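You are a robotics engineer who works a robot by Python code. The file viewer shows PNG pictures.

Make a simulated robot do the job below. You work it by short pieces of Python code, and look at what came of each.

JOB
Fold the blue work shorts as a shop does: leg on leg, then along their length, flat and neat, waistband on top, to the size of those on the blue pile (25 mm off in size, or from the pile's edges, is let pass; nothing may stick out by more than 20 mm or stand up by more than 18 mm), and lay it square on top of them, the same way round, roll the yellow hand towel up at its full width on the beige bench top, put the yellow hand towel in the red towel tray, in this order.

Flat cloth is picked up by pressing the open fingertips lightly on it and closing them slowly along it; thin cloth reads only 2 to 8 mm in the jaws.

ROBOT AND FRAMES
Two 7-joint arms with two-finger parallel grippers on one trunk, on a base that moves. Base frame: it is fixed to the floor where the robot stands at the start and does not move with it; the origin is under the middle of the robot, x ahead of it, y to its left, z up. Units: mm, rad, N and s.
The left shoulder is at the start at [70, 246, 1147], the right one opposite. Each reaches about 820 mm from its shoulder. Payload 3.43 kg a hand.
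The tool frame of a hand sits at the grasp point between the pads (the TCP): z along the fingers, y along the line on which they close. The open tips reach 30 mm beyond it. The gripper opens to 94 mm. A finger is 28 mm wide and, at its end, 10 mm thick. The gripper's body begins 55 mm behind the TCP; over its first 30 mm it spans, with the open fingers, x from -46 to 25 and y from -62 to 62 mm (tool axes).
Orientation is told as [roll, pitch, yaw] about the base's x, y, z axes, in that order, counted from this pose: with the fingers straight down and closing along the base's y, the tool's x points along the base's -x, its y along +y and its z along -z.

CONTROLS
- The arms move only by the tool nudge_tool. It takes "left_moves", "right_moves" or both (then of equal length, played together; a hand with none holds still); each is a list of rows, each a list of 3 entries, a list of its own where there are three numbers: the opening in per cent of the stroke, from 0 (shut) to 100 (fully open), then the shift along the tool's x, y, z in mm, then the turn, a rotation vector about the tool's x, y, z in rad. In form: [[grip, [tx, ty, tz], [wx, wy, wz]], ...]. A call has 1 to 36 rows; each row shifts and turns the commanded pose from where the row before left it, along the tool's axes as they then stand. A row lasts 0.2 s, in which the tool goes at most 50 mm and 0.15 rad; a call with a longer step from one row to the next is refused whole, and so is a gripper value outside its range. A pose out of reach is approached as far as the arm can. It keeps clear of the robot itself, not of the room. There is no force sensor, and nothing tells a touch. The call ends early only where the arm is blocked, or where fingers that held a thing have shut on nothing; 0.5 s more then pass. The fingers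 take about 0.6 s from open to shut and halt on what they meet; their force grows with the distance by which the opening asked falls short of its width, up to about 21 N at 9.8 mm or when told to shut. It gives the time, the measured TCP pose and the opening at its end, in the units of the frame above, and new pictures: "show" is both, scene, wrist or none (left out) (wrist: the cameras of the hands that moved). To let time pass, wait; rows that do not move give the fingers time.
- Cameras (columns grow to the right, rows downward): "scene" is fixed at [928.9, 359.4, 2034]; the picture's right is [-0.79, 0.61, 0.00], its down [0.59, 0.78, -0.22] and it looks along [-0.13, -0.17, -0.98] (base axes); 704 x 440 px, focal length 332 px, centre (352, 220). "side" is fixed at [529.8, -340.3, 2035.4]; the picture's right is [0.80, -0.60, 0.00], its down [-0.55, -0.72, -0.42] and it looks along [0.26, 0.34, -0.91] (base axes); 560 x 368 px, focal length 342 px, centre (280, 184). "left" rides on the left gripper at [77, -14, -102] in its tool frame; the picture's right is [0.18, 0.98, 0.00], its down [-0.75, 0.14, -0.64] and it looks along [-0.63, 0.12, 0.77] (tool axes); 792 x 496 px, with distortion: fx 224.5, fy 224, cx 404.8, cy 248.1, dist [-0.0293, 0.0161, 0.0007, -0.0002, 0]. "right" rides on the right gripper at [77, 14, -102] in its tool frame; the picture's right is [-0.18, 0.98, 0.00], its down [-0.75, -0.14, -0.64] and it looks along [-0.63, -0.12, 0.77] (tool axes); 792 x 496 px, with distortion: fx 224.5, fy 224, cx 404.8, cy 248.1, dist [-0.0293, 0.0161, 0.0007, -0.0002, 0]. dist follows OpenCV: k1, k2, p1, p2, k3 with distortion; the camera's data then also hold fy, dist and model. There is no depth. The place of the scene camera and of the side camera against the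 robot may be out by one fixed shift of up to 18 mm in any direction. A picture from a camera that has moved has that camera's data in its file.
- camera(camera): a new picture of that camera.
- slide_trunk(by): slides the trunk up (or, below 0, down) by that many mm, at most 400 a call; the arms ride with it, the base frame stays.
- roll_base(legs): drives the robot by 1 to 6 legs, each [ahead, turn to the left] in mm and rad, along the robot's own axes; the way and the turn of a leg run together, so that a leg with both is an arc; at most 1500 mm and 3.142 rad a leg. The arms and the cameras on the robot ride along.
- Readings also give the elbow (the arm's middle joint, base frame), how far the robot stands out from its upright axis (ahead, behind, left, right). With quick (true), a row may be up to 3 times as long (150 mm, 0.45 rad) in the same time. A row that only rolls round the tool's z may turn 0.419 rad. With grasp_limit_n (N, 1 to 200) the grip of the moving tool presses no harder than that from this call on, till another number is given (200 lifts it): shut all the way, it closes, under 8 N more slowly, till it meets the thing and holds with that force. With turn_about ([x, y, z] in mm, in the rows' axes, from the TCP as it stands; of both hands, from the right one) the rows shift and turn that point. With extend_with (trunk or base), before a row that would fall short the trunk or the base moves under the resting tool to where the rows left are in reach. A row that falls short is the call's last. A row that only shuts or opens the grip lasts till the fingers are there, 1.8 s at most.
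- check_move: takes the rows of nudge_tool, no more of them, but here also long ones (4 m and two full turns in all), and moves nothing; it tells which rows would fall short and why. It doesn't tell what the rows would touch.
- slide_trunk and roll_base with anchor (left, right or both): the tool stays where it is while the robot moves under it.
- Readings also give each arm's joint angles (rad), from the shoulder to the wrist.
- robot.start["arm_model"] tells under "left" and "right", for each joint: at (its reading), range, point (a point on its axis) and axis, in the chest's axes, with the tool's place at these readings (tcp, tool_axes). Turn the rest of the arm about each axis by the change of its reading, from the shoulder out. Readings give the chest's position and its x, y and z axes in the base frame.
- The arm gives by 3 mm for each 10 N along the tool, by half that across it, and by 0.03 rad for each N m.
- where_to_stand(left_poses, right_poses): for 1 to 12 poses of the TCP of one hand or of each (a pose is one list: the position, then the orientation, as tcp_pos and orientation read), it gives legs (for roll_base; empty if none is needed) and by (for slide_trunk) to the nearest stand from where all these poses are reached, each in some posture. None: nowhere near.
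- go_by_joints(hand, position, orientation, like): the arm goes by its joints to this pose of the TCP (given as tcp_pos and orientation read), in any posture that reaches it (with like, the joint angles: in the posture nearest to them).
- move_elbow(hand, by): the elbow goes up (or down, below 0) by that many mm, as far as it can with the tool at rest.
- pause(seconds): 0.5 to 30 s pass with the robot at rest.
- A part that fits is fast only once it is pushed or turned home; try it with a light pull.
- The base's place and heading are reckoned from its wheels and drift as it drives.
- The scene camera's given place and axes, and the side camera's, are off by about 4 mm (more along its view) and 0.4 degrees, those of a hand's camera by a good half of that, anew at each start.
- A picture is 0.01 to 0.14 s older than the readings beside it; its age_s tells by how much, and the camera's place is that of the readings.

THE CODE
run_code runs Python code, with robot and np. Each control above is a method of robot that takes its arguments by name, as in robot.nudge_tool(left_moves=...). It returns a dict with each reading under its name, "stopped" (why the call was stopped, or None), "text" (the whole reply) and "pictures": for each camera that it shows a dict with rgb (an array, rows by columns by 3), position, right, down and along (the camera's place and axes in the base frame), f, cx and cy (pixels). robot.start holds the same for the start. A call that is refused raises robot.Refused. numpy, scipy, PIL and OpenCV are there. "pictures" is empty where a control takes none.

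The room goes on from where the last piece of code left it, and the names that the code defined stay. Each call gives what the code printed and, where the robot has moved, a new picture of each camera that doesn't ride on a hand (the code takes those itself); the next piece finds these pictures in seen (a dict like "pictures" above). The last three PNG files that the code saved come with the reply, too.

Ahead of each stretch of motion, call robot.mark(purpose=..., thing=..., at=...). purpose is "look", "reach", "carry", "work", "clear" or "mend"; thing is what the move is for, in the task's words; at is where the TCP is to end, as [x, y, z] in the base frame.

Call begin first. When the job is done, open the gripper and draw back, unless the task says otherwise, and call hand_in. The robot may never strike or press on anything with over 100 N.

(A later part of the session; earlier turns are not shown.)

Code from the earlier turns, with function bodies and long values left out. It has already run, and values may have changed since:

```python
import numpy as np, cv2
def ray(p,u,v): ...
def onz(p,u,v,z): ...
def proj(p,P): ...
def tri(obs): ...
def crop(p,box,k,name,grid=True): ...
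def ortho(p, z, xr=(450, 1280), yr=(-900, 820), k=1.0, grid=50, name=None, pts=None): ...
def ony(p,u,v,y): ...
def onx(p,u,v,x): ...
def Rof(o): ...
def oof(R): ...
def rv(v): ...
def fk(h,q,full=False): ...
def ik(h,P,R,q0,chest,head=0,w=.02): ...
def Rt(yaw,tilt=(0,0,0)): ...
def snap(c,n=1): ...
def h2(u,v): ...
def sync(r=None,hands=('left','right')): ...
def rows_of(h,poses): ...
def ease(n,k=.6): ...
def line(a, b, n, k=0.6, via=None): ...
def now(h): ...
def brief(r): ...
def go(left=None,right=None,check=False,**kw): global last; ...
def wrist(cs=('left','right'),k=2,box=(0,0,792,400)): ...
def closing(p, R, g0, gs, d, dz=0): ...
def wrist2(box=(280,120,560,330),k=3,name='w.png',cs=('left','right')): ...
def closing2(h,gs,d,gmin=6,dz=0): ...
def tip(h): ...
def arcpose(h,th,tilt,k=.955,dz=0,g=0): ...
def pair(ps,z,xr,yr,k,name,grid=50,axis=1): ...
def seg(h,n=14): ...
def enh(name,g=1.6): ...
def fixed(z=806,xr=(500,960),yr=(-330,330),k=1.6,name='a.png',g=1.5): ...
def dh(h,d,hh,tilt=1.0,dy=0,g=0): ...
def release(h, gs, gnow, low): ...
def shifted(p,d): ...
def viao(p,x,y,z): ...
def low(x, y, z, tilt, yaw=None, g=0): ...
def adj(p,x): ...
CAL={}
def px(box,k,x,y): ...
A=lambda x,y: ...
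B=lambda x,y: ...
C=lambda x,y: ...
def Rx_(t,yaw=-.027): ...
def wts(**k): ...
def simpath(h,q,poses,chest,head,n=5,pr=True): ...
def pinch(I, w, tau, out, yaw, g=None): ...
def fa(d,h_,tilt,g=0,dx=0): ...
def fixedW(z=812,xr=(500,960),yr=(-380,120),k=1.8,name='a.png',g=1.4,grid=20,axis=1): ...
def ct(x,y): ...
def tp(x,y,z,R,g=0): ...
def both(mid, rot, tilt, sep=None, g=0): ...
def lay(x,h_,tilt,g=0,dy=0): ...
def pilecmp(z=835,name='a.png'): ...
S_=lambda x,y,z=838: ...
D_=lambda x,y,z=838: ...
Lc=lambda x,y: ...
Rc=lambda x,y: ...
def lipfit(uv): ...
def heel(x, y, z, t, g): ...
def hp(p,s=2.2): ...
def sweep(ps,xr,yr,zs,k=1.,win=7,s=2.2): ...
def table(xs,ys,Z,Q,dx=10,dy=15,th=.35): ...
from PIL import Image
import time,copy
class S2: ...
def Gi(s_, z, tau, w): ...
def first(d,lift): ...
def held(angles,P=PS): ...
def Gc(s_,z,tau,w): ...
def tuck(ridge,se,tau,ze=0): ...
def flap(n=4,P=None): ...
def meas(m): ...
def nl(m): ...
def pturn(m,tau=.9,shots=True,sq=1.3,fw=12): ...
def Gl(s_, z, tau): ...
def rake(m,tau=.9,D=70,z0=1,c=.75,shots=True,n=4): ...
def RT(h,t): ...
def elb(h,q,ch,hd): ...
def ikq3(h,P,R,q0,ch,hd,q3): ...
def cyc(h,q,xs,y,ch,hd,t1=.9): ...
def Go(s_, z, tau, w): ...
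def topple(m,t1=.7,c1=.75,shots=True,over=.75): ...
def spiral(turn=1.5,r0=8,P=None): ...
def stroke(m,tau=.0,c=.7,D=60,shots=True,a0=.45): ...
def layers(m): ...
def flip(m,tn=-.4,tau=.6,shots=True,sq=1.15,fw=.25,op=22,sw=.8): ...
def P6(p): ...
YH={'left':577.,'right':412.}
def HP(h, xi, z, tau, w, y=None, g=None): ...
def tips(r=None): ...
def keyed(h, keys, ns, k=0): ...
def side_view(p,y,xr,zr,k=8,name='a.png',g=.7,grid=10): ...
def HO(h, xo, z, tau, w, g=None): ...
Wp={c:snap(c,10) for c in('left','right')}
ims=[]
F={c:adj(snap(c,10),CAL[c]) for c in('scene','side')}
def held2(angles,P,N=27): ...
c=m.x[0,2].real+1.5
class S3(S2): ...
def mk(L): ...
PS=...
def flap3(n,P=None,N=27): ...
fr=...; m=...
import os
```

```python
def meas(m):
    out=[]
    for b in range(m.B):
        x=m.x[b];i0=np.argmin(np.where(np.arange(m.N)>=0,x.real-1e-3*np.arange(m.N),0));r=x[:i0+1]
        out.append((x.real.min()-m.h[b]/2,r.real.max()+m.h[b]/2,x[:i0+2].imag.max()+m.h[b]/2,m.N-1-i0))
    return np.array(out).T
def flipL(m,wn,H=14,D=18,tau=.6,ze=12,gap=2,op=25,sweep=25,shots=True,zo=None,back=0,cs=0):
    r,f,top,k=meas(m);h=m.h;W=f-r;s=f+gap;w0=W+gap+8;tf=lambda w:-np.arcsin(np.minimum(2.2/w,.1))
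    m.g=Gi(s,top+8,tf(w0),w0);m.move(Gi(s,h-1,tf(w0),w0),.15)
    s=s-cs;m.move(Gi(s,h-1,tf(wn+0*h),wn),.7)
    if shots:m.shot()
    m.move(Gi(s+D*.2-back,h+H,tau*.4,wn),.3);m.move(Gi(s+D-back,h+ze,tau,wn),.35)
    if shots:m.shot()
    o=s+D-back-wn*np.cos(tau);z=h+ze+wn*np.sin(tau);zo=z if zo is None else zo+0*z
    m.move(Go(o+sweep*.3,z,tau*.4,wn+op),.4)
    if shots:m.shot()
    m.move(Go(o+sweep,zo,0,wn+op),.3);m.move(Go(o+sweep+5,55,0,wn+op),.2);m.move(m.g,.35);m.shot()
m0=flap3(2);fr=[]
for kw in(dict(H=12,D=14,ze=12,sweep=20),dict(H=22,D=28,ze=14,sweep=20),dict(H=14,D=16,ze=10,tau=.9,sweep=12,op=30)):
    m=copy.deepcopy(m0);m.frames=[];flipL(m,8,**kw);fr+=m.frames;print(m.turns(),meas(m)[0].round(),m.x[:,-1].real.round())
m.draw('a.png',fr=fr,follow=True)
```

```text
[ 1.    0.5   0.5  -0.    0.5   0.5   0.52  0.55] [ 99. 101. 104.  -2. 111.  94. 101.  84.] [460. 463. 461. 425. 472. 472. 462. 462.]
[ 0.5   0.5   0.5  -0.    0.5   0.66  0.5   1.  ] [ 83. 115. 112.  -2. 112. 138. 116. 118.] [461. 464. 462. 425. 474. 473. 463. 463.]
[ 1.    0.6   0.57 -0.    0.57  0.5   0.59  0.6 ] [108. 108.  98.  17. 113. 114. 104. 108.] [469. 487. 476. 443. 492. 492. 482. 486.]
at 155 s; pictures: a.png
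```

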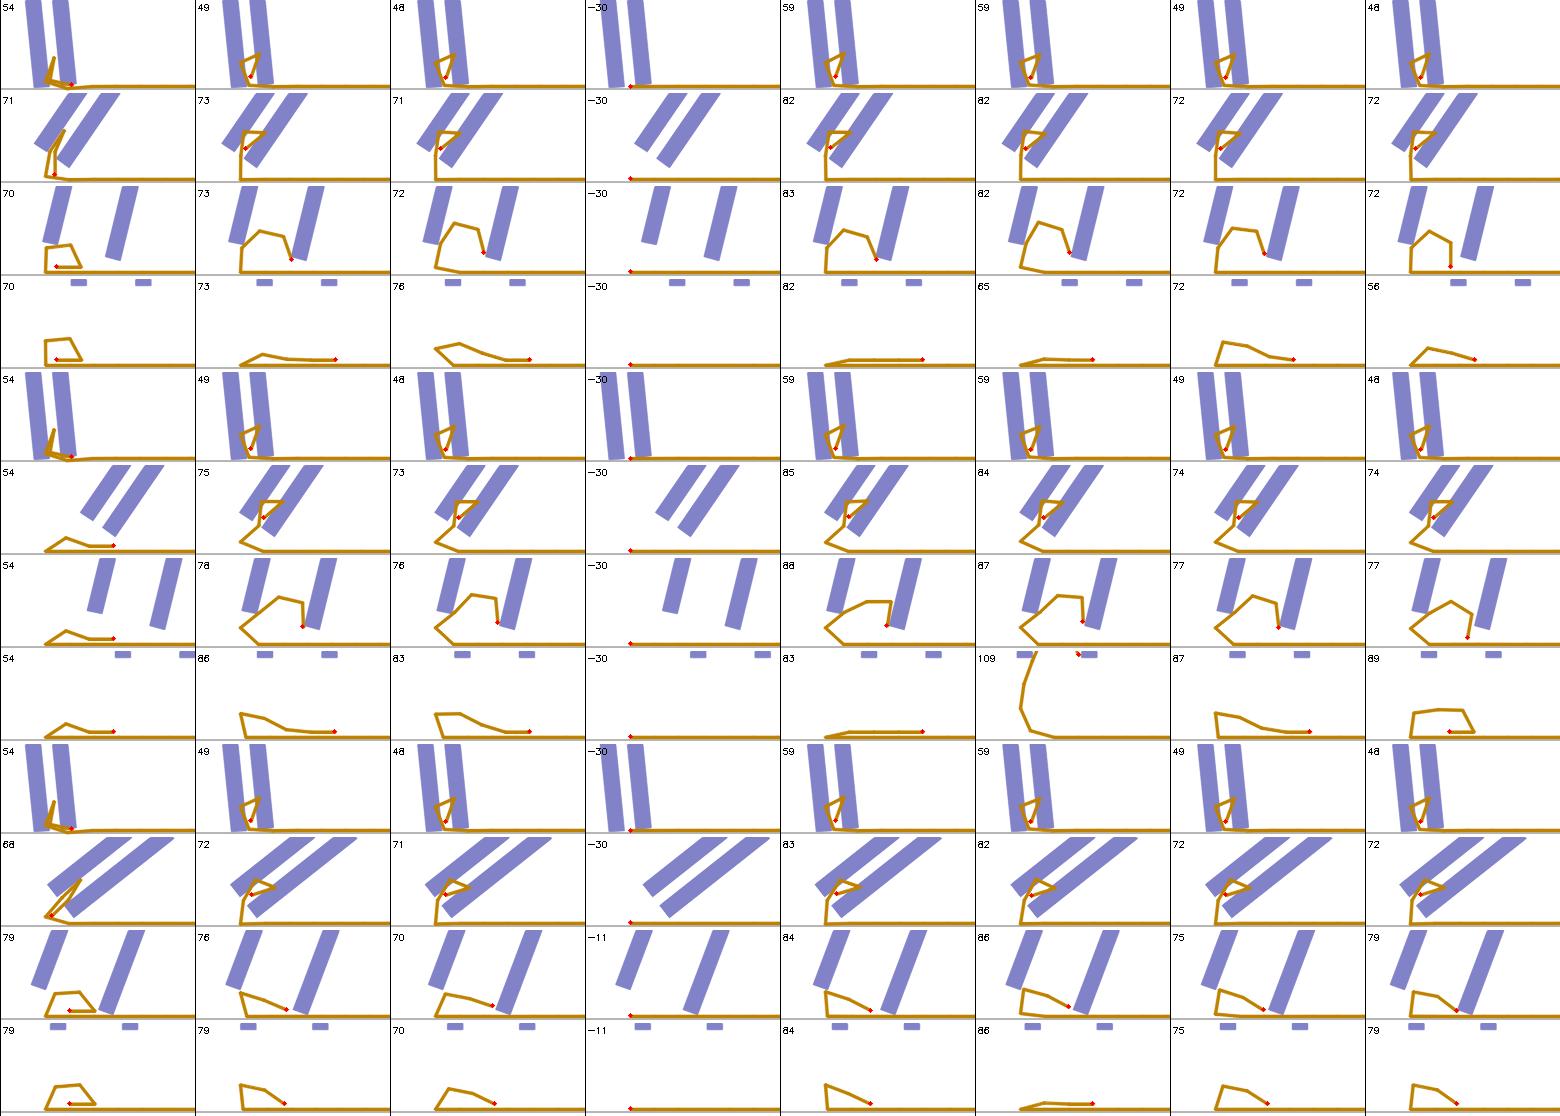

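```python
class S4(S3):
    def __init__(s,P,L=425,N=27):
        S3.__init__(s,P,L,N);s.dz=np.zeros(s.B);s.c=s.g.copy();s.zb=np.array([p.get('rb',.3) for p in P])[:,None]*(np.arange(N)%2)[None];s.imp=0
    def put(s,G): s.g=np.array(np.broadcast_to(G,(s.B,4)),float);s.c=s.g.copy();s.dz[:]=0
    def move(s,G,T,dt=3.2e-4):
        G=np.broadcast_to(np.array(G,float),(s.B,4));n=max(1,int(T/dt));dc=(G-s.c)/n;B,N=s.B,s.N;K=1.5e6;C=330.;M=B*N;hh=s.h[:,None]/2+s.zb
        Fz=np.zeros(B);Fq=np.zeros(B);sgs=np.array([-1.,1.])
        for it in range(n):
            if it%20==0:s.pairs()
            s.c=s.c+dc;g=s.c.copy()
            g[:,3]=np.maximum(s.c[:,3],s.g[:,3]+np.clip(Fq/1.2e6-1,-1,1)*100*dt)
            s.dz+=(Fz/6e5-s.dz)*dt/.03;s.dz=np.maximum(s.dz,(g[:,3]/2+10)*np.abs(np.sin(g[:,2]))-g[:,1]);g[:,1]+=s.dz
            dg=g-s.g;s.g=g;x=s.x;v=s.v
            e=x[:,1:]-x[:,:-1];l=np.abs(e);t=e/l;dv=(v[:,1:]-v[:,:-1])*t.conj()
            q=t[:,1:]*t[:,:-1].conj();th=np.angle(q);w=dv.imag/l
            if hasattr(s,'th'): th=th-2*np.pi*np.round((th-s.th)/(2*np.pi))
            s.th=th
            s.tp=np.minimum(np.maximum(s.tp,th-s.ty),th+s.ty);Mo=s.ke*((1-s.sl)*th+s.sl*q.imag)+s.kp*(th-s.tp)+s.kd*(w[:,1:]-w[:,:-1])
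            Q=np.zeros((B,N-1));Q[:,1:]+=Mo;Q[:,:-1]-=Mo
            fe=t*(K*(l-s.ds)+C*dv.real+1j*Q/l);F=-9810j-8*v;F[:,:-1]+=fe;F[:,1:]-=fe
            pen=hh-x.imag;fn=np.maximum(K*pen-C*v.imag,0)*(pen>0);lim=s.mb[:,None]*fn;cl=lambda a,L:np.minimum(np.maximum(a,-L),L)
            s.ub=cl(s.ub+v.real*(dt*K*.3),lim);F+=1j*fn-cl(s.ub+C*.3*v.real,lim);xf=x.ravel();vf=v.ravel();II=[];FF=[]
            if len(s.I):
                a=xf[s.J];ee=xf[s.J+1]-a;p=xf[s.I]-a;u=np.minimum(np.maximum((p/ee).real,0),1);d=p-u*ee;dl=np.abs(d)+1e-9;nn=d/dl
                vr=(vf[s.I]-vf[s.J]*(1-u)-vf[s.J+1]*u)*nn.conj();pen=s.ph-dl;fn=np.maximum(K*.6*pen-C*.3*vr.real,0)*(pen>0);lim=s.pm*fn
                s.pu=cl(s.pu+vr.imag*(dt*K*.15),lim);f=nn*(fn-1j*cl(s.pu+C*.15*vr.imag,lim));II+=[s.I,s.J,s.J+1];FF+=[f,-f*(1-u),-f*u]
            rot=np.exp(-1j*g[:,2]);c=g[:,0]+1j*g[:,1]
            if it%20==0:
                q=(x[:,s.si]+e[:,s.si]*s.sw-c[:,None])*rot.conj()[:,None];qx=q.real[None]-sgs[:,None,None]*(g[None,:,3:4]/2+5)
                if hasattr(s,'fk'): s.UF[:]=0;s.UF[s.fk,s.fb,s.fj]=s.fu
                s.fk,s.fb,s.fj=np.nonzero((np.abs(qx)<10)&(np.abs(q.imag-42)<47)[None]);s.fu=s.UF[s.fk,s.fb,s.fj]
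                b=s.fb;sg=sgs[s.fk];I0=b*N+s.si[s.fj];U=s.sw[s.fj];hb=s.h[b]/2;mfb=s.mf[b]
            if len(b):
                rb=rot[b];p=xf[I0]*(1-U)+xf[I0+1]*U-c[b];q=p*rb.conj();qx=q.real-sg*(g[b,3]/2+5);qy=q.imag-42
                ax=np.abs(qx)-4;ay=np.abs(qy)-41;sx=np.sign(qx);sy=np.sign(qy);o=np.maximum(ax,0)*sx+1j*np.maximum(ay,0)*sy;ol=np.abs(o)
                nl=np.where(ol>0,o/(ol+1e-12),np.where(ax>ay,sx,1j*sy));pen=hb-(ol+np.minimum(np.maximum(ax,ay),0)-1);nn=nl*rb
                d=dg[b];vg=(d[:,0]+1j*d[:,1]-1j*d[:,2]*p+sg*d[:,3]/2*rb)/dt
                vr=(vf[I0]*(1-U)+vf[I0+1]*U-vg)*nn.conj();fn=np.maximum(K*.4*pen-C*.2*vr.real,0)*(pen>0);lim=mfb*fn
                s.fu=cl(s.fu+vr.imag*(dt*K*.15),lim);f=nn*(fn-1j*cl(s.fu+C*.1*vr.imag,lim));II+=[I0,I0+1];FF+=[f*(1-U),f*U]
                Fz=np.bincount(b,-f.imag,B);Fq=np.bincount(b,-sg*(f*rb.conj()).real,B)/2
            else: Fz=Fq=np.zeros(B)
            if II:
                ii=np.concatenate(II);ff=np.concatenate(FF);F+=(np.bincount(ii,ff.real,M)+1j*np.bincount(ii,ff.imag,M)).reshape(B,N)
            s.v=v+F*dt;s.x=x+s.v*dt
        s.c=G.copy()
def make(P,x=None,tp=None,th=None):
    m=S4(P)
    if x is not None: m.x=x.copy();m.tp=tp.copy();m.th=th.copy()
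    return m
def flap4(n,P):
    m=S4(P);a=np.zeros(m.N-1);a[:n+1]=[-3.14-.6/n]*n+[-1.9];x=np.r_[0,np.cumsum(np.exp(1j*a))*m.ds];x=x-x[-1]+425
    m.x=x[None]+1j*m.h[:,None]/2;m.move(m.g,.8);m.shot();return m
def rep(m,k): return make(m.P*k,np.tile(m.x,(k,1)),np.tile(m.tp,(k,1)),np.tile(m.th,(k,1)))
# d: pin from rear (as a share of W, >1 = on the towel ahead); sh: share closed by near finger; wq: squeeze width
NM=['d','sh','zc','wq','x1','z1','x2','z2','tau','op','xr','zr','tr','xs','zs']
def prim(m,p,shots=False):
    p={k:v for k,v in zip(NM,np.broadcast_to(p,(m.B,len(NM))).T)};r,f,top,k=meas(m);W=f-r;h=m.h
    s=r+np.minimum(p['d'],W+3);w0=s-r+7;ontop=s<f-2;zi=np.where(ontop,2*h,h)-1.5+np.maximum(p['zc'],0)
    tf=lambda w:-np.arcsin(np.minimum((np.where(ontop,h,0)+2.2)/w,.16))
    m.put(Gi(s,top+4,tf(w0),w0));m.move(Gi(s,zi,tf(w0),w0),.15)
    wq=np.maximum(p['wq'],0);wn=np.maximum(wq,9);s=s-p['sh']*(w0-wn);G=Gi(s,zi,tf(wn),wn);G[:,3]=wq;m.move(G,.65)
    if shots:m.shot()
    wn=m.g[:,3].copy();c=m.c[:,0].copy();tau=p['tau'];zmin=h+(wn/2+10)*np.sin(tau)
    m.move(Gc(c+p['x1'],h+p['z1'],tau*.45,wq),.3);m.move(Gc(c+p['x2'],zmin+p['z2'],tau,wq),.3)
    if shots:m.shot()
    wn=m.g[:,3].copy();m.c[:,3]=wn;o=c+p['x2']-wn/2*np.cos(tau);z=zmin+p['z2']+wn/2*np.sin(tau);w=wn+p['op'];t=tau*p['tr']
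    zlo=h+(w+10)*np.sin(t)+1;zr=np.maximum(z+p['zr'],zlo)
    m.move(Go(o+p['xr'],zr,t,w),.35)
    if shots:m.shot()
    m.move(Go(o+p['xr']+p['xs'],np.maximum(zr+p['zs'],9),0,w+12),.3)
    if shots:m.shot()
    m.move(Go(o+p['xr']+p['xs'],55,0,w+12),.15);m.move(m.c,.4)
    if shots:m.shot()
PS=mk([(3.5,14,0,1,0,.5,.6,1.2),(3.5,17,0,1,0,.4,.8,1.2),(3.5,20,0,1,0,.6,.5,.9),(3.5,18,0,1,1,.5,.6,1.2),(3.5,21,0,1,.6,.5,.7,1.2),(3.5,20,.4,.3,0,.5,.6,1.2),(3.5,22,.6,.2,0,.4,.8,1.0),(3.5,16,.7,.5,0,.6,.8,1.0)])
fr=[];t0=time.time()
for n,p in((3,[34,.5,0,0,5,28,30,6,.65,22,6,0,.5,15,-3]),(4,[34,.5,0,0,5,40,42,6,.65,22,6,0,.5,15,-3])):
    m=flap4(n,PS);prim(m,p,True);fr+=m.frames;print(m.turns(),meas(m)[0].round(),m.x[:,-1].real.round())
print(time.time()-t0);m.draw('a.png',fr=fr,follow=True)
```

```text
[0.5  0.52 0.5  0.5  0.53 0.5  0.51 0.49] [99. 65. 79. 62. 65. 66. 66. 83.] [427. 427. 428. 424. 427. 427. 427. 429.]
[0.5 0.5 0.5 0.5 0.5 0.5 0.5 0.5] [111.  76.  79. 110.  77.  77.  77. 112.] [423. 421. 423. 422. 422. 422. 422. 424.]
4.804650068283081
at 155 s; pictures: a.png
```

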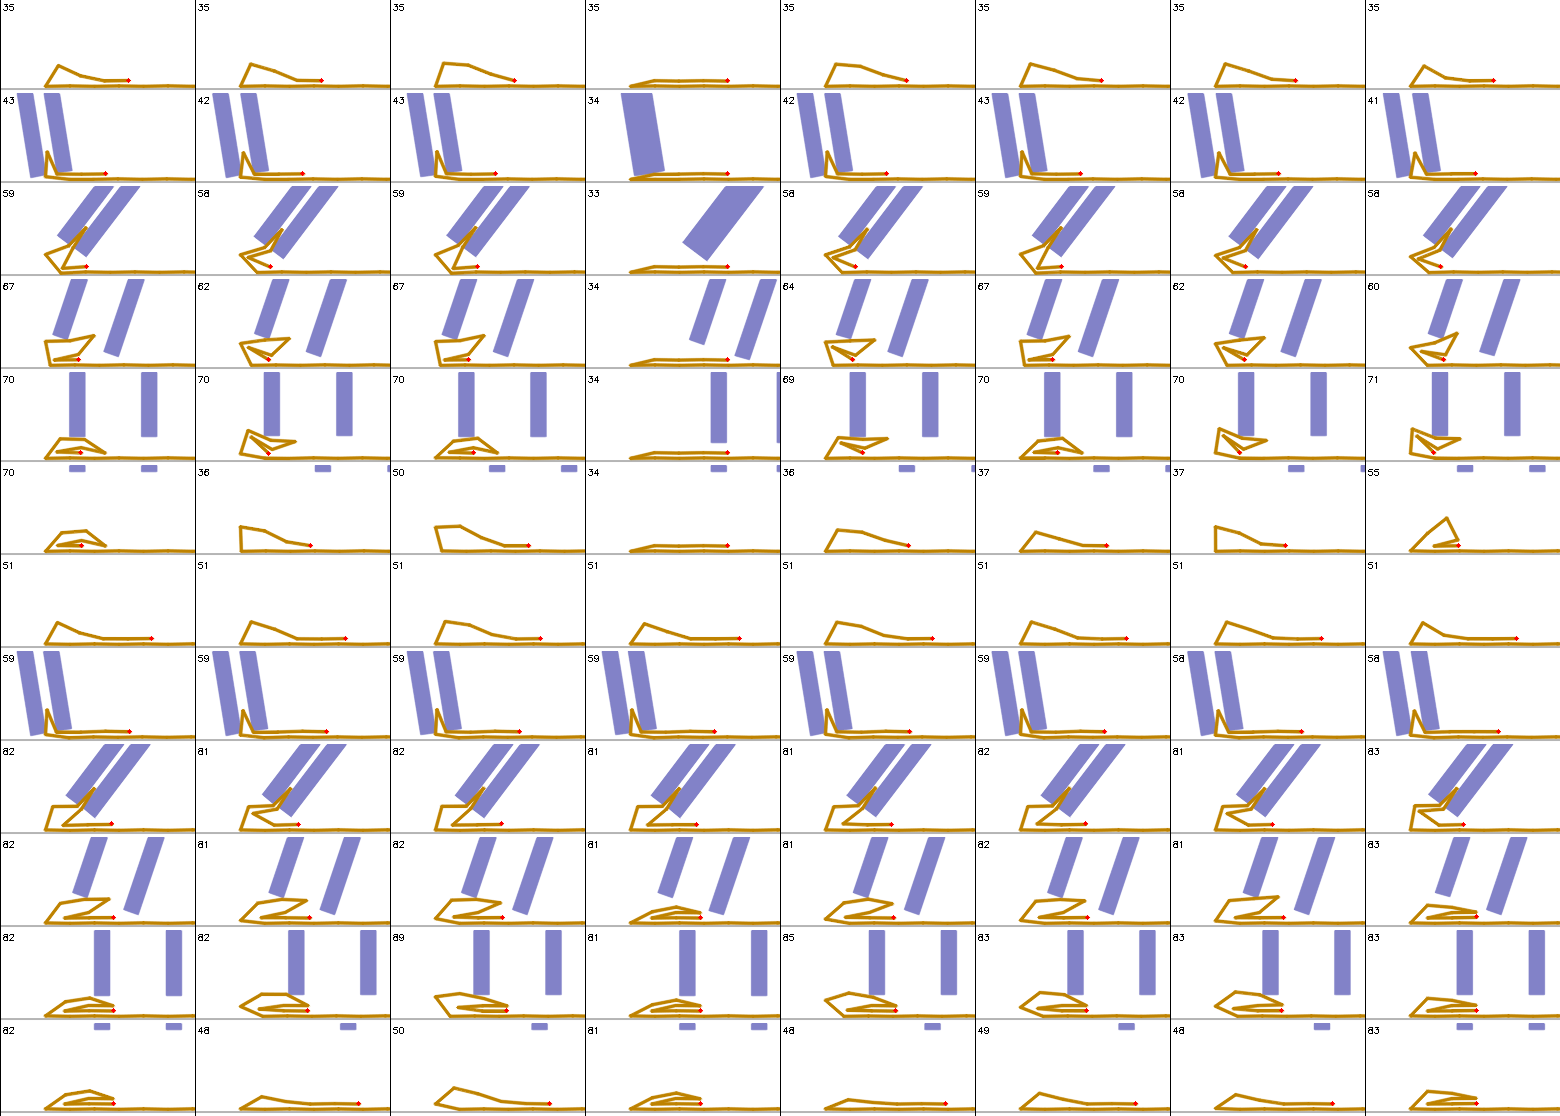

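```python
LO=np.array([25,0,0,0,-15,8,5,0,.3,8,-5,-8,0,0,-14.]);HI=np.array([75,1,8,30,25,75,75,25,.7,45,25,15,1,40,6.])
def score(m,t0,e0):
    r,f,top,k=meas(m);W=f-r;g=np.minimum(m.turns()-t0,.6);neg=np.minimum(m.th,0).sum(1);push=np.maximum(m.x[:,-1].real-e0,0)
    return np.nan_to_num(g*2-.012*np.maximum(W-top,0)-.006*W+.08*neg-.02*push,nan=-3)
def cem(m0,mu,sd,gens=6,C=20,el=5,seed=0,sc=None,pr=True):
    rng=np.random.default_rng(seed);nb=m0.B;best=(-9,None,None)
    for g in range(gens):
        p=np.clip(mu+sd*rng.standard_normal((C,len(mu))),LO,HI);p[0]=mu
        m=rep(m0,C);t0=m.turns();e0=m.x[:,-1].real.copy()
        pp=np.repeat(p,nb,0);pp[:,[0,4,5,6,7,10,11]]+=rng.standard_normal((C*nb,7))*[2,1,1,2,1,1,1];pp[:,7]=np.maximum(pp[:,7],0)
        prim(m,pp);S=(sc or score)(m,t0,e0).reshape(C,nb);f=S.mean(1);o=np.argsort(-f)[:el]
        if f[o[0]]>best[0]:best=(f[o[0]],p[o[0]].copy(),S[o[0]])
        wt=np.log(el+.5)-np.log(np.arange(1,el+1));wt/=wt.sum();new=wt@p[o];sd=np.sqrt(.7*sd**2+.3*wt@(p[o]-mu)**2);mu=new
        if pr:print(g,f[0].round(2),f[o].round(2))
    return mu,sd,best
t0=time.time();M3=flap4(3,PS)
mu3,sd3,b3=cem(M3,np.array([45,.4,0,0,8,42,42,6,.6,22,6,0,.5,12,-3.]),np.array([10,.3,2,1,8,12,12,6,.15,10,7,5,.3,10,4.]),gens=6)
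print(time.time()-t0,dict(zip(NM,mu3.round(1))),b3)
```

```text
0 -0.16 [-0.03 -0.06 -0.16 -0.21 -0.26]
1 -0.07 [ 0.15  0.07 -0.   -0.07 -0.1 ]
2 -0.26 [ 0.15  0.06  0.04  0.   -0.02]
3 0.14 [0.22 0.17 0.14 0.09 0.07]
4 -0.18 [ 0.15  0.1   0.05 -0.02 -0.07]
5 0.03 [ 0.12  0.07  0.06  0.03 -0.02]
45.01931428909302 {'d': np.float64(29.8), 'sh': np.float64(0.3), 'zc': np.float64(0.1), 'wq': np.float64(3.2), 'x1': np.float64(8.7), 'z1': np.float64(68.9), 'x2': np.float64(59.2), 'z2': np.float64(5.9), 'tau': np.float64(0.5), 'op': np.float64(25.2), 'xr': np.float64(1.2), 'zr': np.float64(0.6), 'tr': np.float64(0.3), 'xs': np.float64(4.1), 'zs': np.float64(-11.9)} (np.float64(0.21773859233796222), array([ 34.01,   0.46,   0.  ,   4.24,   5.14,  68.04,  39.35,  13.57,   0.5 ,  20.21,   5.21,   6.57,   0.2 ,   7.77, -14.  ]), array([0.18, 0.22, 0.41, 0.08, 0.27, 0.26, 0.3 , 0.02]))
at 155 s; pictures: none, as the robot has not moved
```

```python
fr=[]
for n,p in((2,[30,.5,0,0,8,26,34,2,.65,20,6,0,.5,8,-8]),(3,[30,.5,0,0,10,42,48,3,.65,20,6,0,.5,8,-8]),(3,b3[1])):
    m=flap4(n,PS);m.frames=[];prim(m,p,True);fr+=[m.frames[i] for i in(0,1,2,4)];print(m.turns(),meas(m)[0].round(),m.x[:,-1].real.round())
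m.draw('a.png',fr=fr,follow=True)
```

```text
[1.   1.   0.58 0.5  0.51 1.   1.   1.  ] [75. 69. 52. 46. 40. 75. 75. 80.] [420. 423. 428. 423. 417. 420. 419. 425.]
[0.5  0.5  0.49 0.5  0.5  0.5  0.5  0.5 ] [ 99.  65.  82.  62.  66.  66.  65. 100.] [427. 426. 427. 423. 427. 427. 427. 428.]
[1.   1.   1.   0.5  1.   1.   1.   0.83] [86. 85. 97. 63. 86. 86. 85. 99.] [414. 413. 415. 424. 414. 414. 413. 417.]
at 155 s; pictures: a.png
```

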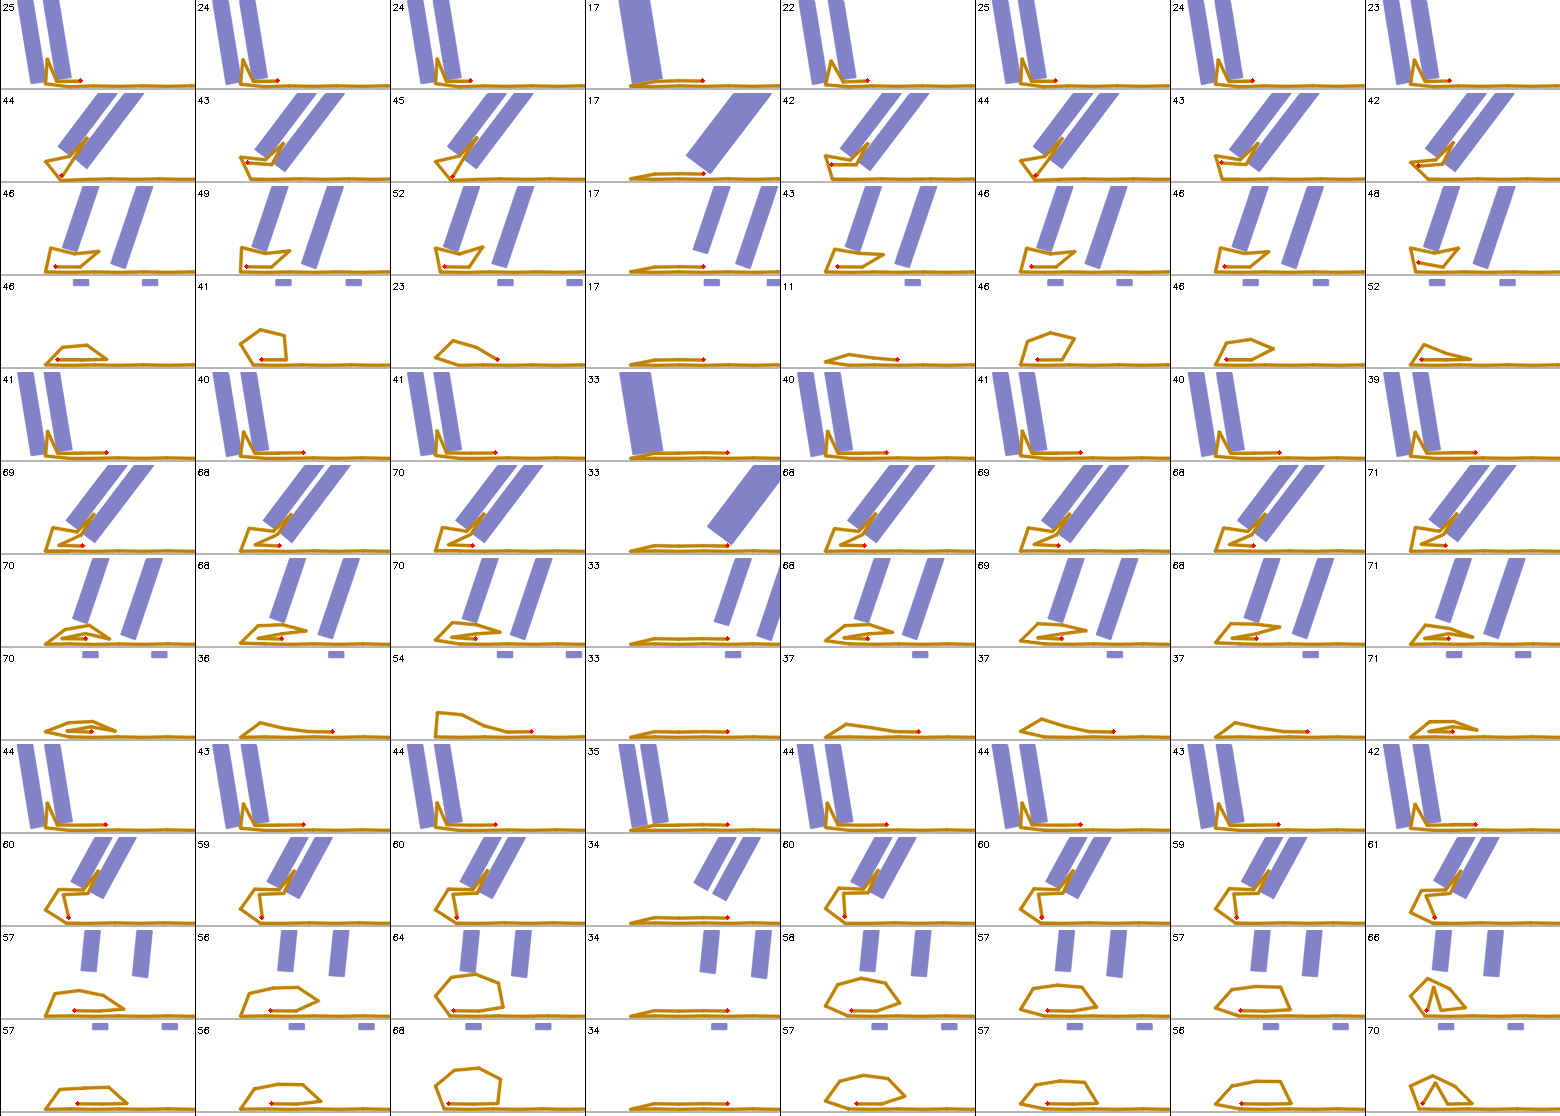

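```python
DX={'left':0.,'right':-8.}
K=[(906,807.5,.10,41),(906,801.5,-.02,46),(912,801.5,-.02,46),(922,801.5,-.02,46),(930,801.7,-.02,46),(929,807,-.02,46),(921,817,-.03,50),(910,828,-.04,58)]
P={h:[HP(h,x+DX[h],z,t,w) for x,z,t,w in K] for h in YH}
r=go(P['left'],P['right'],check=True)
if 'every row' in r['text']:
    robot.mark(purpose="mend",thing="yellow hand towel",at=[940,578,857])
    r=go(P['left'],P['right']);tips()
    def look(box=(220,0,540,300),k=2.6,n=8,g=.7,name='a.png'):
        global Wp
        Wp={c:snap(c,n) for c in('left','right')};ims=[]
        for c in Wp:
            crop(Wp[c],box,k,'/tmp/t.bmp');ims.append(np.uint8(255*(np.array(Image.open('/tmp/t.bmp'))/255.)**g))
        Image.fromarray(np.hstack(ims)).save(name)
    look()
    pair([Wp['left'],Wp['right']],806,(800,1010),(340,660),2.5,'b.png',grid=20)
    side_view(Wp['left'],628,(860,990),(785,850),k=8,name='c.png');
```

```text
left_moves 8 max step 12.5 0.12
right_moves 8 max step 12.5 0.12
every row is in reach
t 157.5 stopped None base [507.0, 232.7, 0.37]
  left [940.0, 578.4, 856.8] [-0.037, -0.005, -1.602] w 58.3 q [1.801, 0.279, 0.564, 1.412, -0.777, -0.888, -0.986] meas-cmd [-0.17 -0.24 -0.02]
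  right [932.4, 412.7, 856.9] [-0.04, -0.002, -1.6] w 57.6 q [1.047, 0.223, 1.651, 1.393, 0.581, 1.737, -0.529] meas-cmd [ 0.23 -0.92  0.08]
   left near tip [909.8 579.2 827.9] far tip [968.  577.4 825.7] w 58.3 elbow [721.0, 647.0, 1286.0]
   right near tip [902.4 413.5 828.1] far tip [960.  411.8 825.8] w 57.6 elbow [907.0, 83.0, 1103.0]
at 158 s; pictures: scene, side, a.png, b.png, c.png
```

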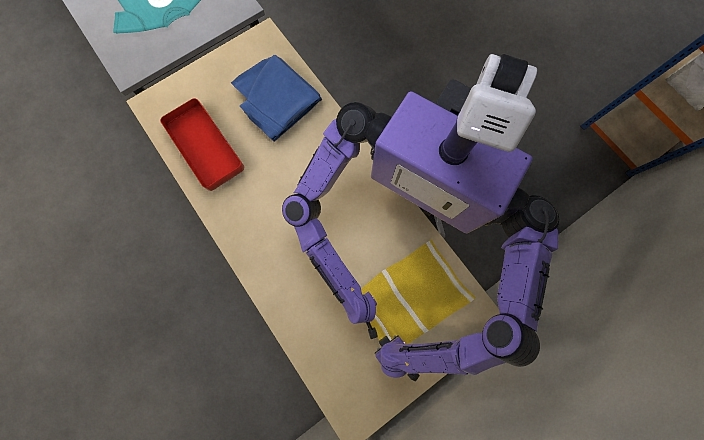

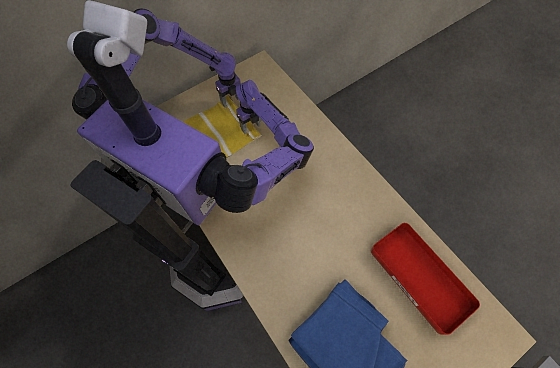

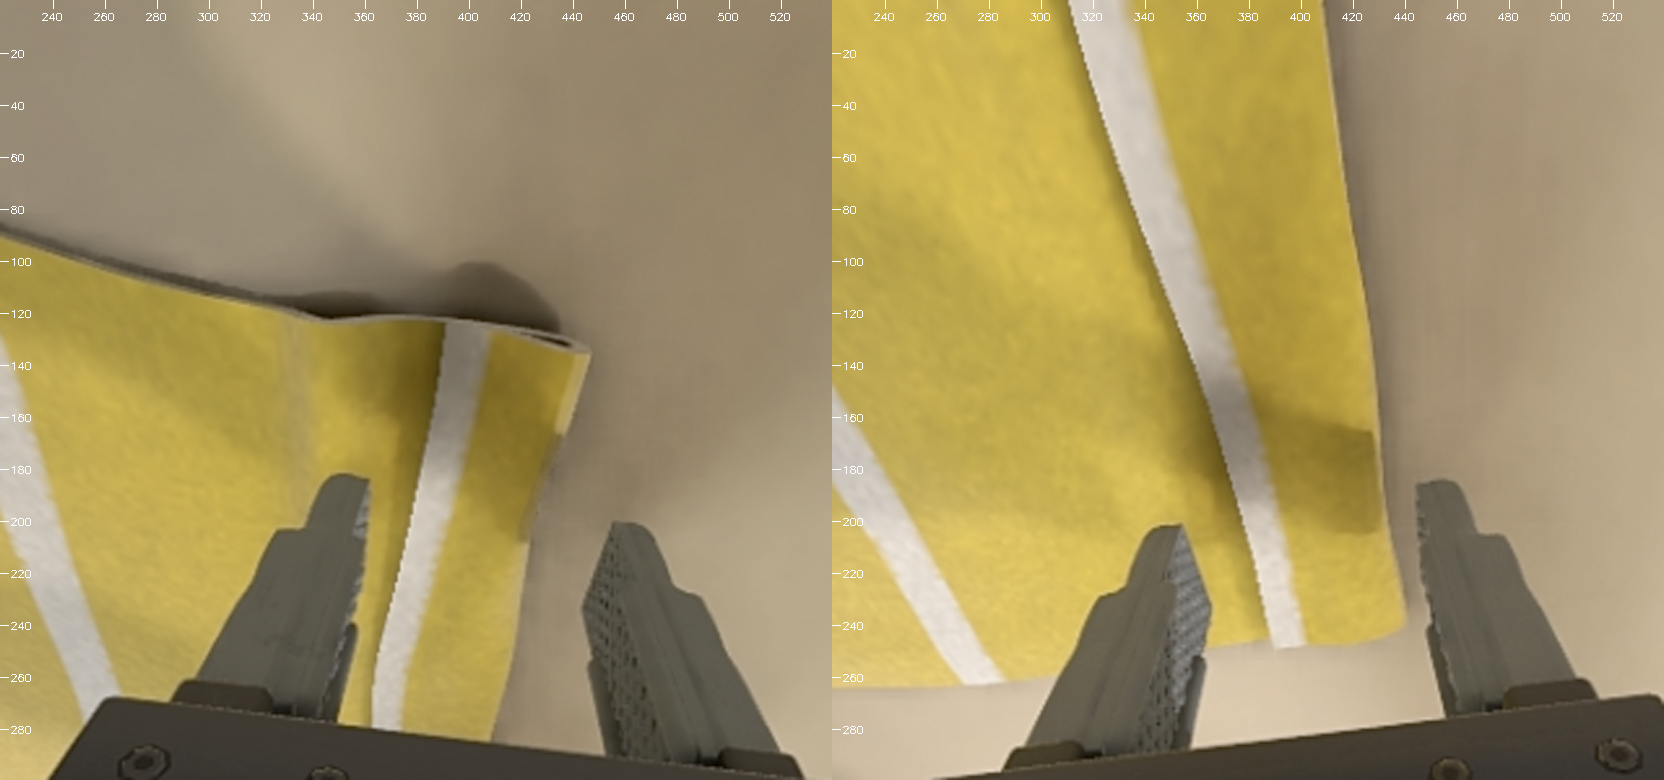

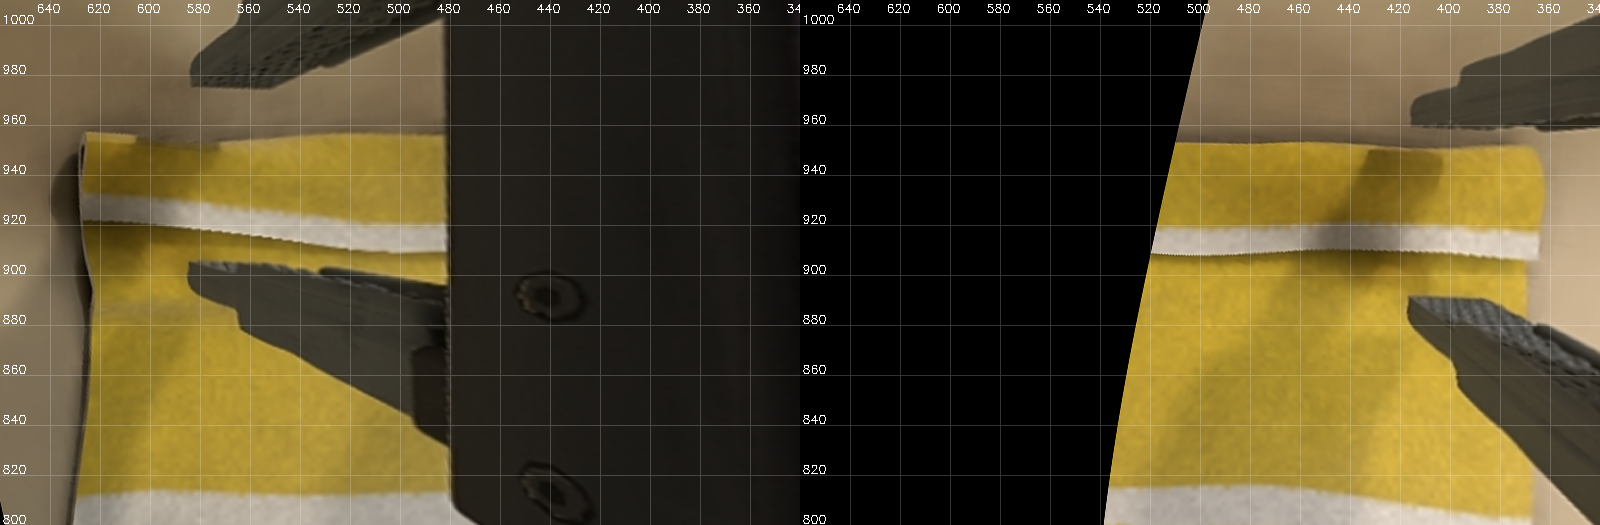

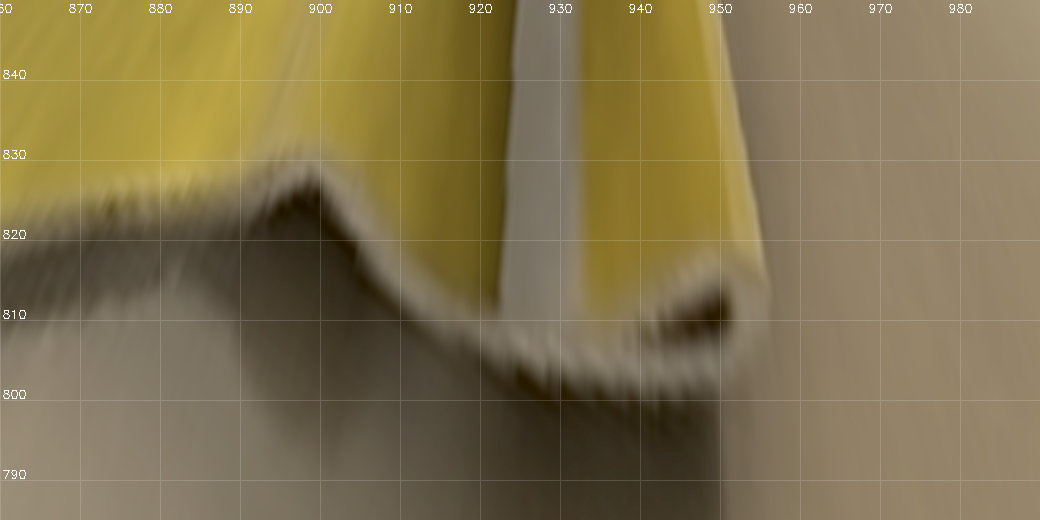

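```python
PS=mk([(3.5,11,0,1,0,.5,.6,1.2),(3.5,13,0,1,0,.4,.8,1.2),(3.5,15,.3,.4,0,.6,.5,.9),(3.5,15,0,1,.7,.5,.6,1.2),(3.5,17,.6,.3,0,.5,.7,1.2),(3.5,14,.5,.6,0,.5,.6,1.2),(3.5,20,.8,.2,0,.4,.8,1.0),(3.5,16,.8,.5,0,.6,.8,1.0)])
def make(P,x=None,tp=None,th=None):
    m=S4(P,N=x.shape[1]);m.x=x.copy();m.tp=tp.copy();m.th=th.copy();return m
def flap4(n,P,N=27):
    m=S4(P,N=N);a=np.zeros(m.N-1);a[:n+1]=[-3.14-.6/n]*n+[-1.9];x=np.r_[0,np.cumsum(np.exp(1j*a))*m.ds];x=x-x[-1]+425
    m.x=x[None]+1j*m.h[:,None]/2;m.move(m.g,.8);m.shot();return m
fr=[];p2=[30,.5,0,0,8,26,34,2,.65,20,6,0,.5,8,-8]
for n,N in((2,27),(3,36),(4,43)):
    m=flap4(n,PS,N);prim(m,p2,True);fr+=[m.frames[i] for i in(0,1,2,5)];print(m.turns(),meas(m)[0].round(),m.x[:,-1].real.round())
m.draw('a.png',fr=fr,follow=True)
```

```text
[1.  1.  0.5 0.5 1.  1.  1.  1. ] [77. 75. 82. 46. 75. 78. 69. 80.] [421. 420. 430. 423. 419. 422. 414. 425.]
[0.52 0.51 0.51 0.51 0.51 0.51 0.51 0.51] [77. 55. 52. 52. 52. 52. 77. 76.] [430. 433. 429. 430. 430. 430. 431. 429.]
[0.99 1.   1.   0.99 0.99 0.99 0.5  0.5 ] [72. 73. 79. 73. 82. 78. 66. 83.] [428. 428. 427. 428. 428. 428. 431. 428.]
at 158 s; pictures: a.png
```

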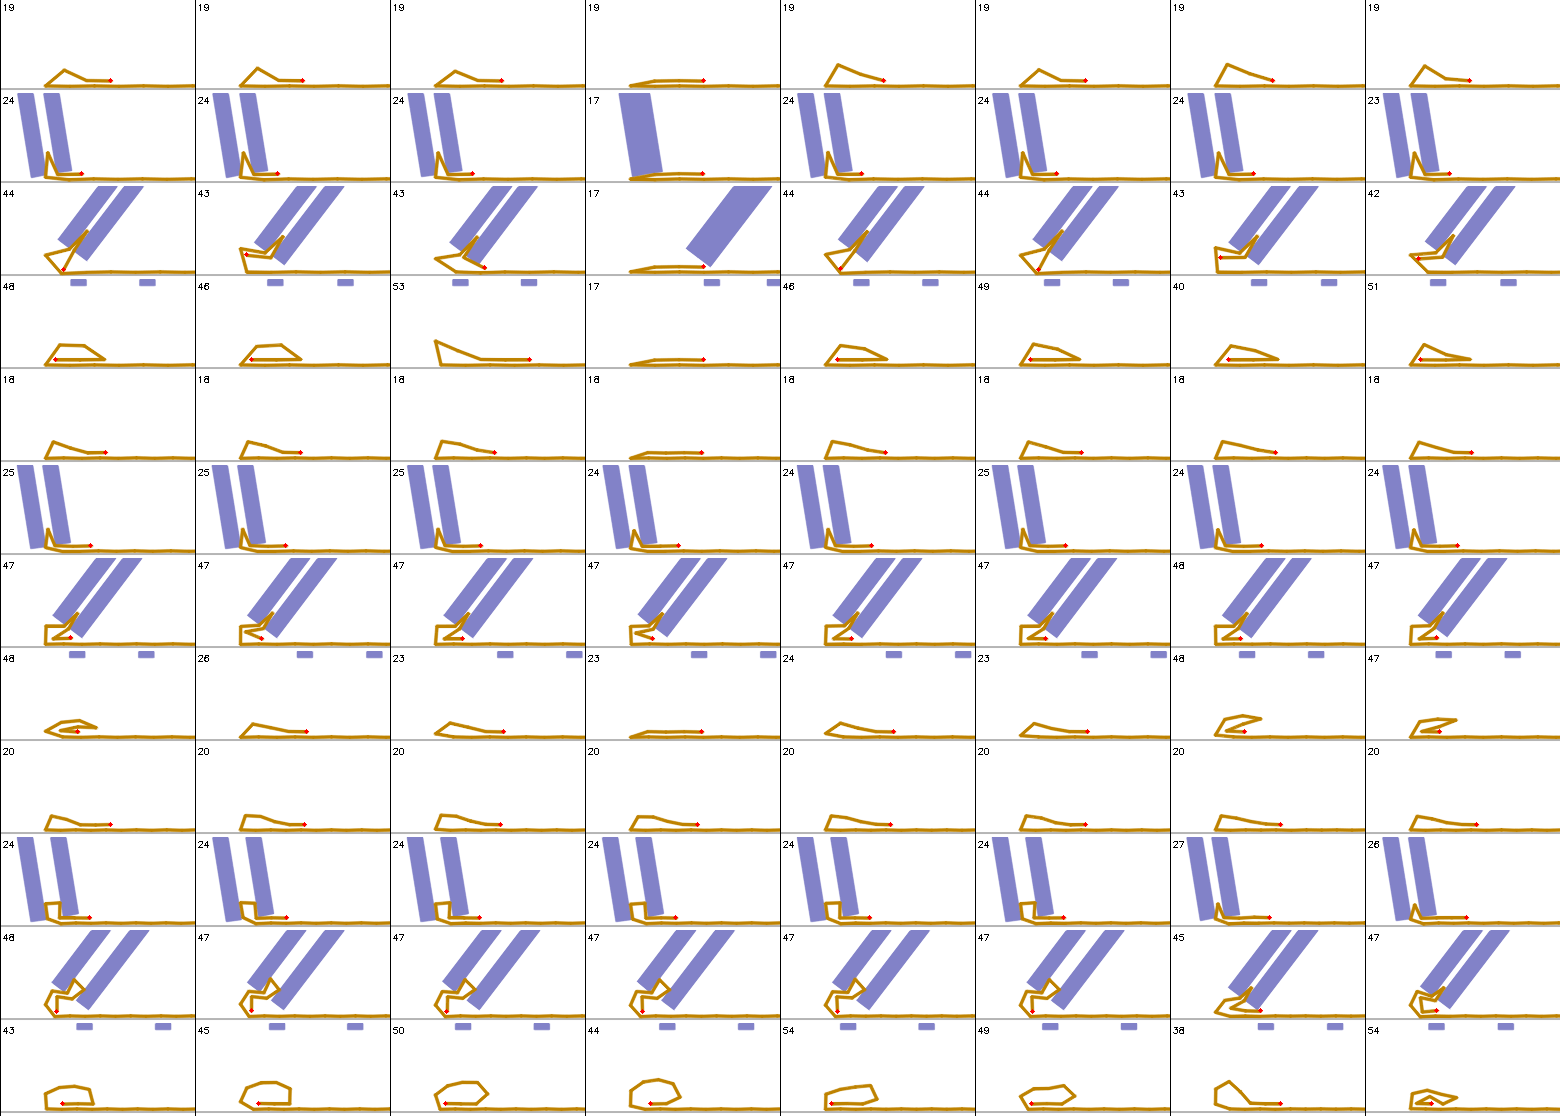

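```python
def cem2(ms,mu,sd,gens=6,C=20,el=5,seed=0,sc=None,tmax=170):
    rng=np.random.default_rng(seed);T0=time.time()
    for g in range(gens):
        p=np.clip(mu+sd*rng.standard_normal((C,len(mu))),LO,HI);p[0]=mu;SS=[]
        for m0 in ms:
            nb=m0.B;m=rep(m0,C);t0=m.turns();e0=m.x[:,-1].real.copy()
            pp=np.repeat(p,nb,0);pp[:,[0,4,5,6,7,10,11]]+=np.tile(rng.standard_normal((nb,7)),(C,1))*[2,1,1,2,1,1,1];pp[:,7]=np.maximum(pp[:,7],0)
            prim(m,pp);SS.append((sc or score)(m,t0,e0).reshape(C,nb))
        S=np.hstack(SS);f=S.mean(1);o=np.argsort(-f)[:el]
        wt=np.log(el+.5)-np.log(np.arange(1,el+1));wt/=wt.sum();new=wt@p[o];sd=np.sqrt(.75*sd**2+.25*wt@(p[o]-mu)**2);mu=new
        print(g,f[0].round(2),f[o].round(2))
        if time.time()-T0>tmax:break
    print({k:round(float(v),2) for k,v in zip(NM,mu)});return mu,sd
MS=[flap4(2,[PS[i] for i in(0,1,2,4,7)],27),flap4(3,[PS[i] for i in(0,1,4,7)],36),flap4(4,[PS[i] for i in(0,2,6)],43)]
mu2,sd2=cem2(MS,np.array([34,.4,0,0,8,36,34,3,.6,20,6,0,.5,8,-8.]),np.array([7,.3,1,1,7,7,7,4,.1,7,5,4,.3,7,4.]),gens=10)
```

```text
0 0.18 [0.34 0.23 0.18 0.14 0.11]
1 0.24 [0.37 0.32 0.3  0.24 0.24]
2 0.46 [0.46 0.38 0.34 0.32 0.3 ]
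3 0.23 [0.41 0.33 0.3  0.29 0.28]
4 0.41 [0.41 0.38 0.34 0.32 0.31]
5 0.3 [0.43 0.38 0.35 0.34 0.33]
6 0.39 [0.47 0.46 0.44 0.4  0.39]
7 0.44 [0.45 0.44 0.39 0.38 0.36]
8 0.47 [0.53 0.47 0.47 0.42 0.39]
9 0.37 [0.49 0.47 0.42 0.37 0.36]
{'d': 34.69, 'sh': 0.99, 'zc': 1.18, 'wq': 0.37, 'x1': 7.05, 'z1': 48.53, 'x2': 26.84, 'z2': 3.18, 'tau': 0.39, 'op': 21.77, 'xr': 6.44, 'zr': -3.28, 'tr': 0.21, 'xs': 0.11, 'zs': -1.96}
at 158 s; pictures: none, as the robot has not moved
```

```python
fr=[]
for n,N in((2,27),(3,36),(4,43)):
    m=flap4(n,PS,N);prim(m,mu2,True);fr+=[m.frames[i] for i in(1,2,3,5)];print(m.turns(),meas(m)[0].round(),m.x[:,-1].real.round())
m.draw('a.png',fr=fr,follow=True)
```

```text
[1.05 1.   1.   1.   1.   1.   1.   1.  ] [66. 49. 51. 50. 47. 50. 44. 49.] [411. 410. 412. 411. 408. 411. 388. 410.]
[1.   1.   1.   0.51 1.   1.   0.51 0.5 ] [58. 51. 58. 33. 56. 58. 41. 48.] [424. 419. 425. 412. 422. 424. 412. 413.]
[1.   0.99 0.99 0.99 1.   1.   1.01 0.47] [53. 47. 56. 48. 59. 60. 60. 53.] [417. 413. 415. 413. 415. 417. 416. 415.]
at 158 s; pictures: a.png
```

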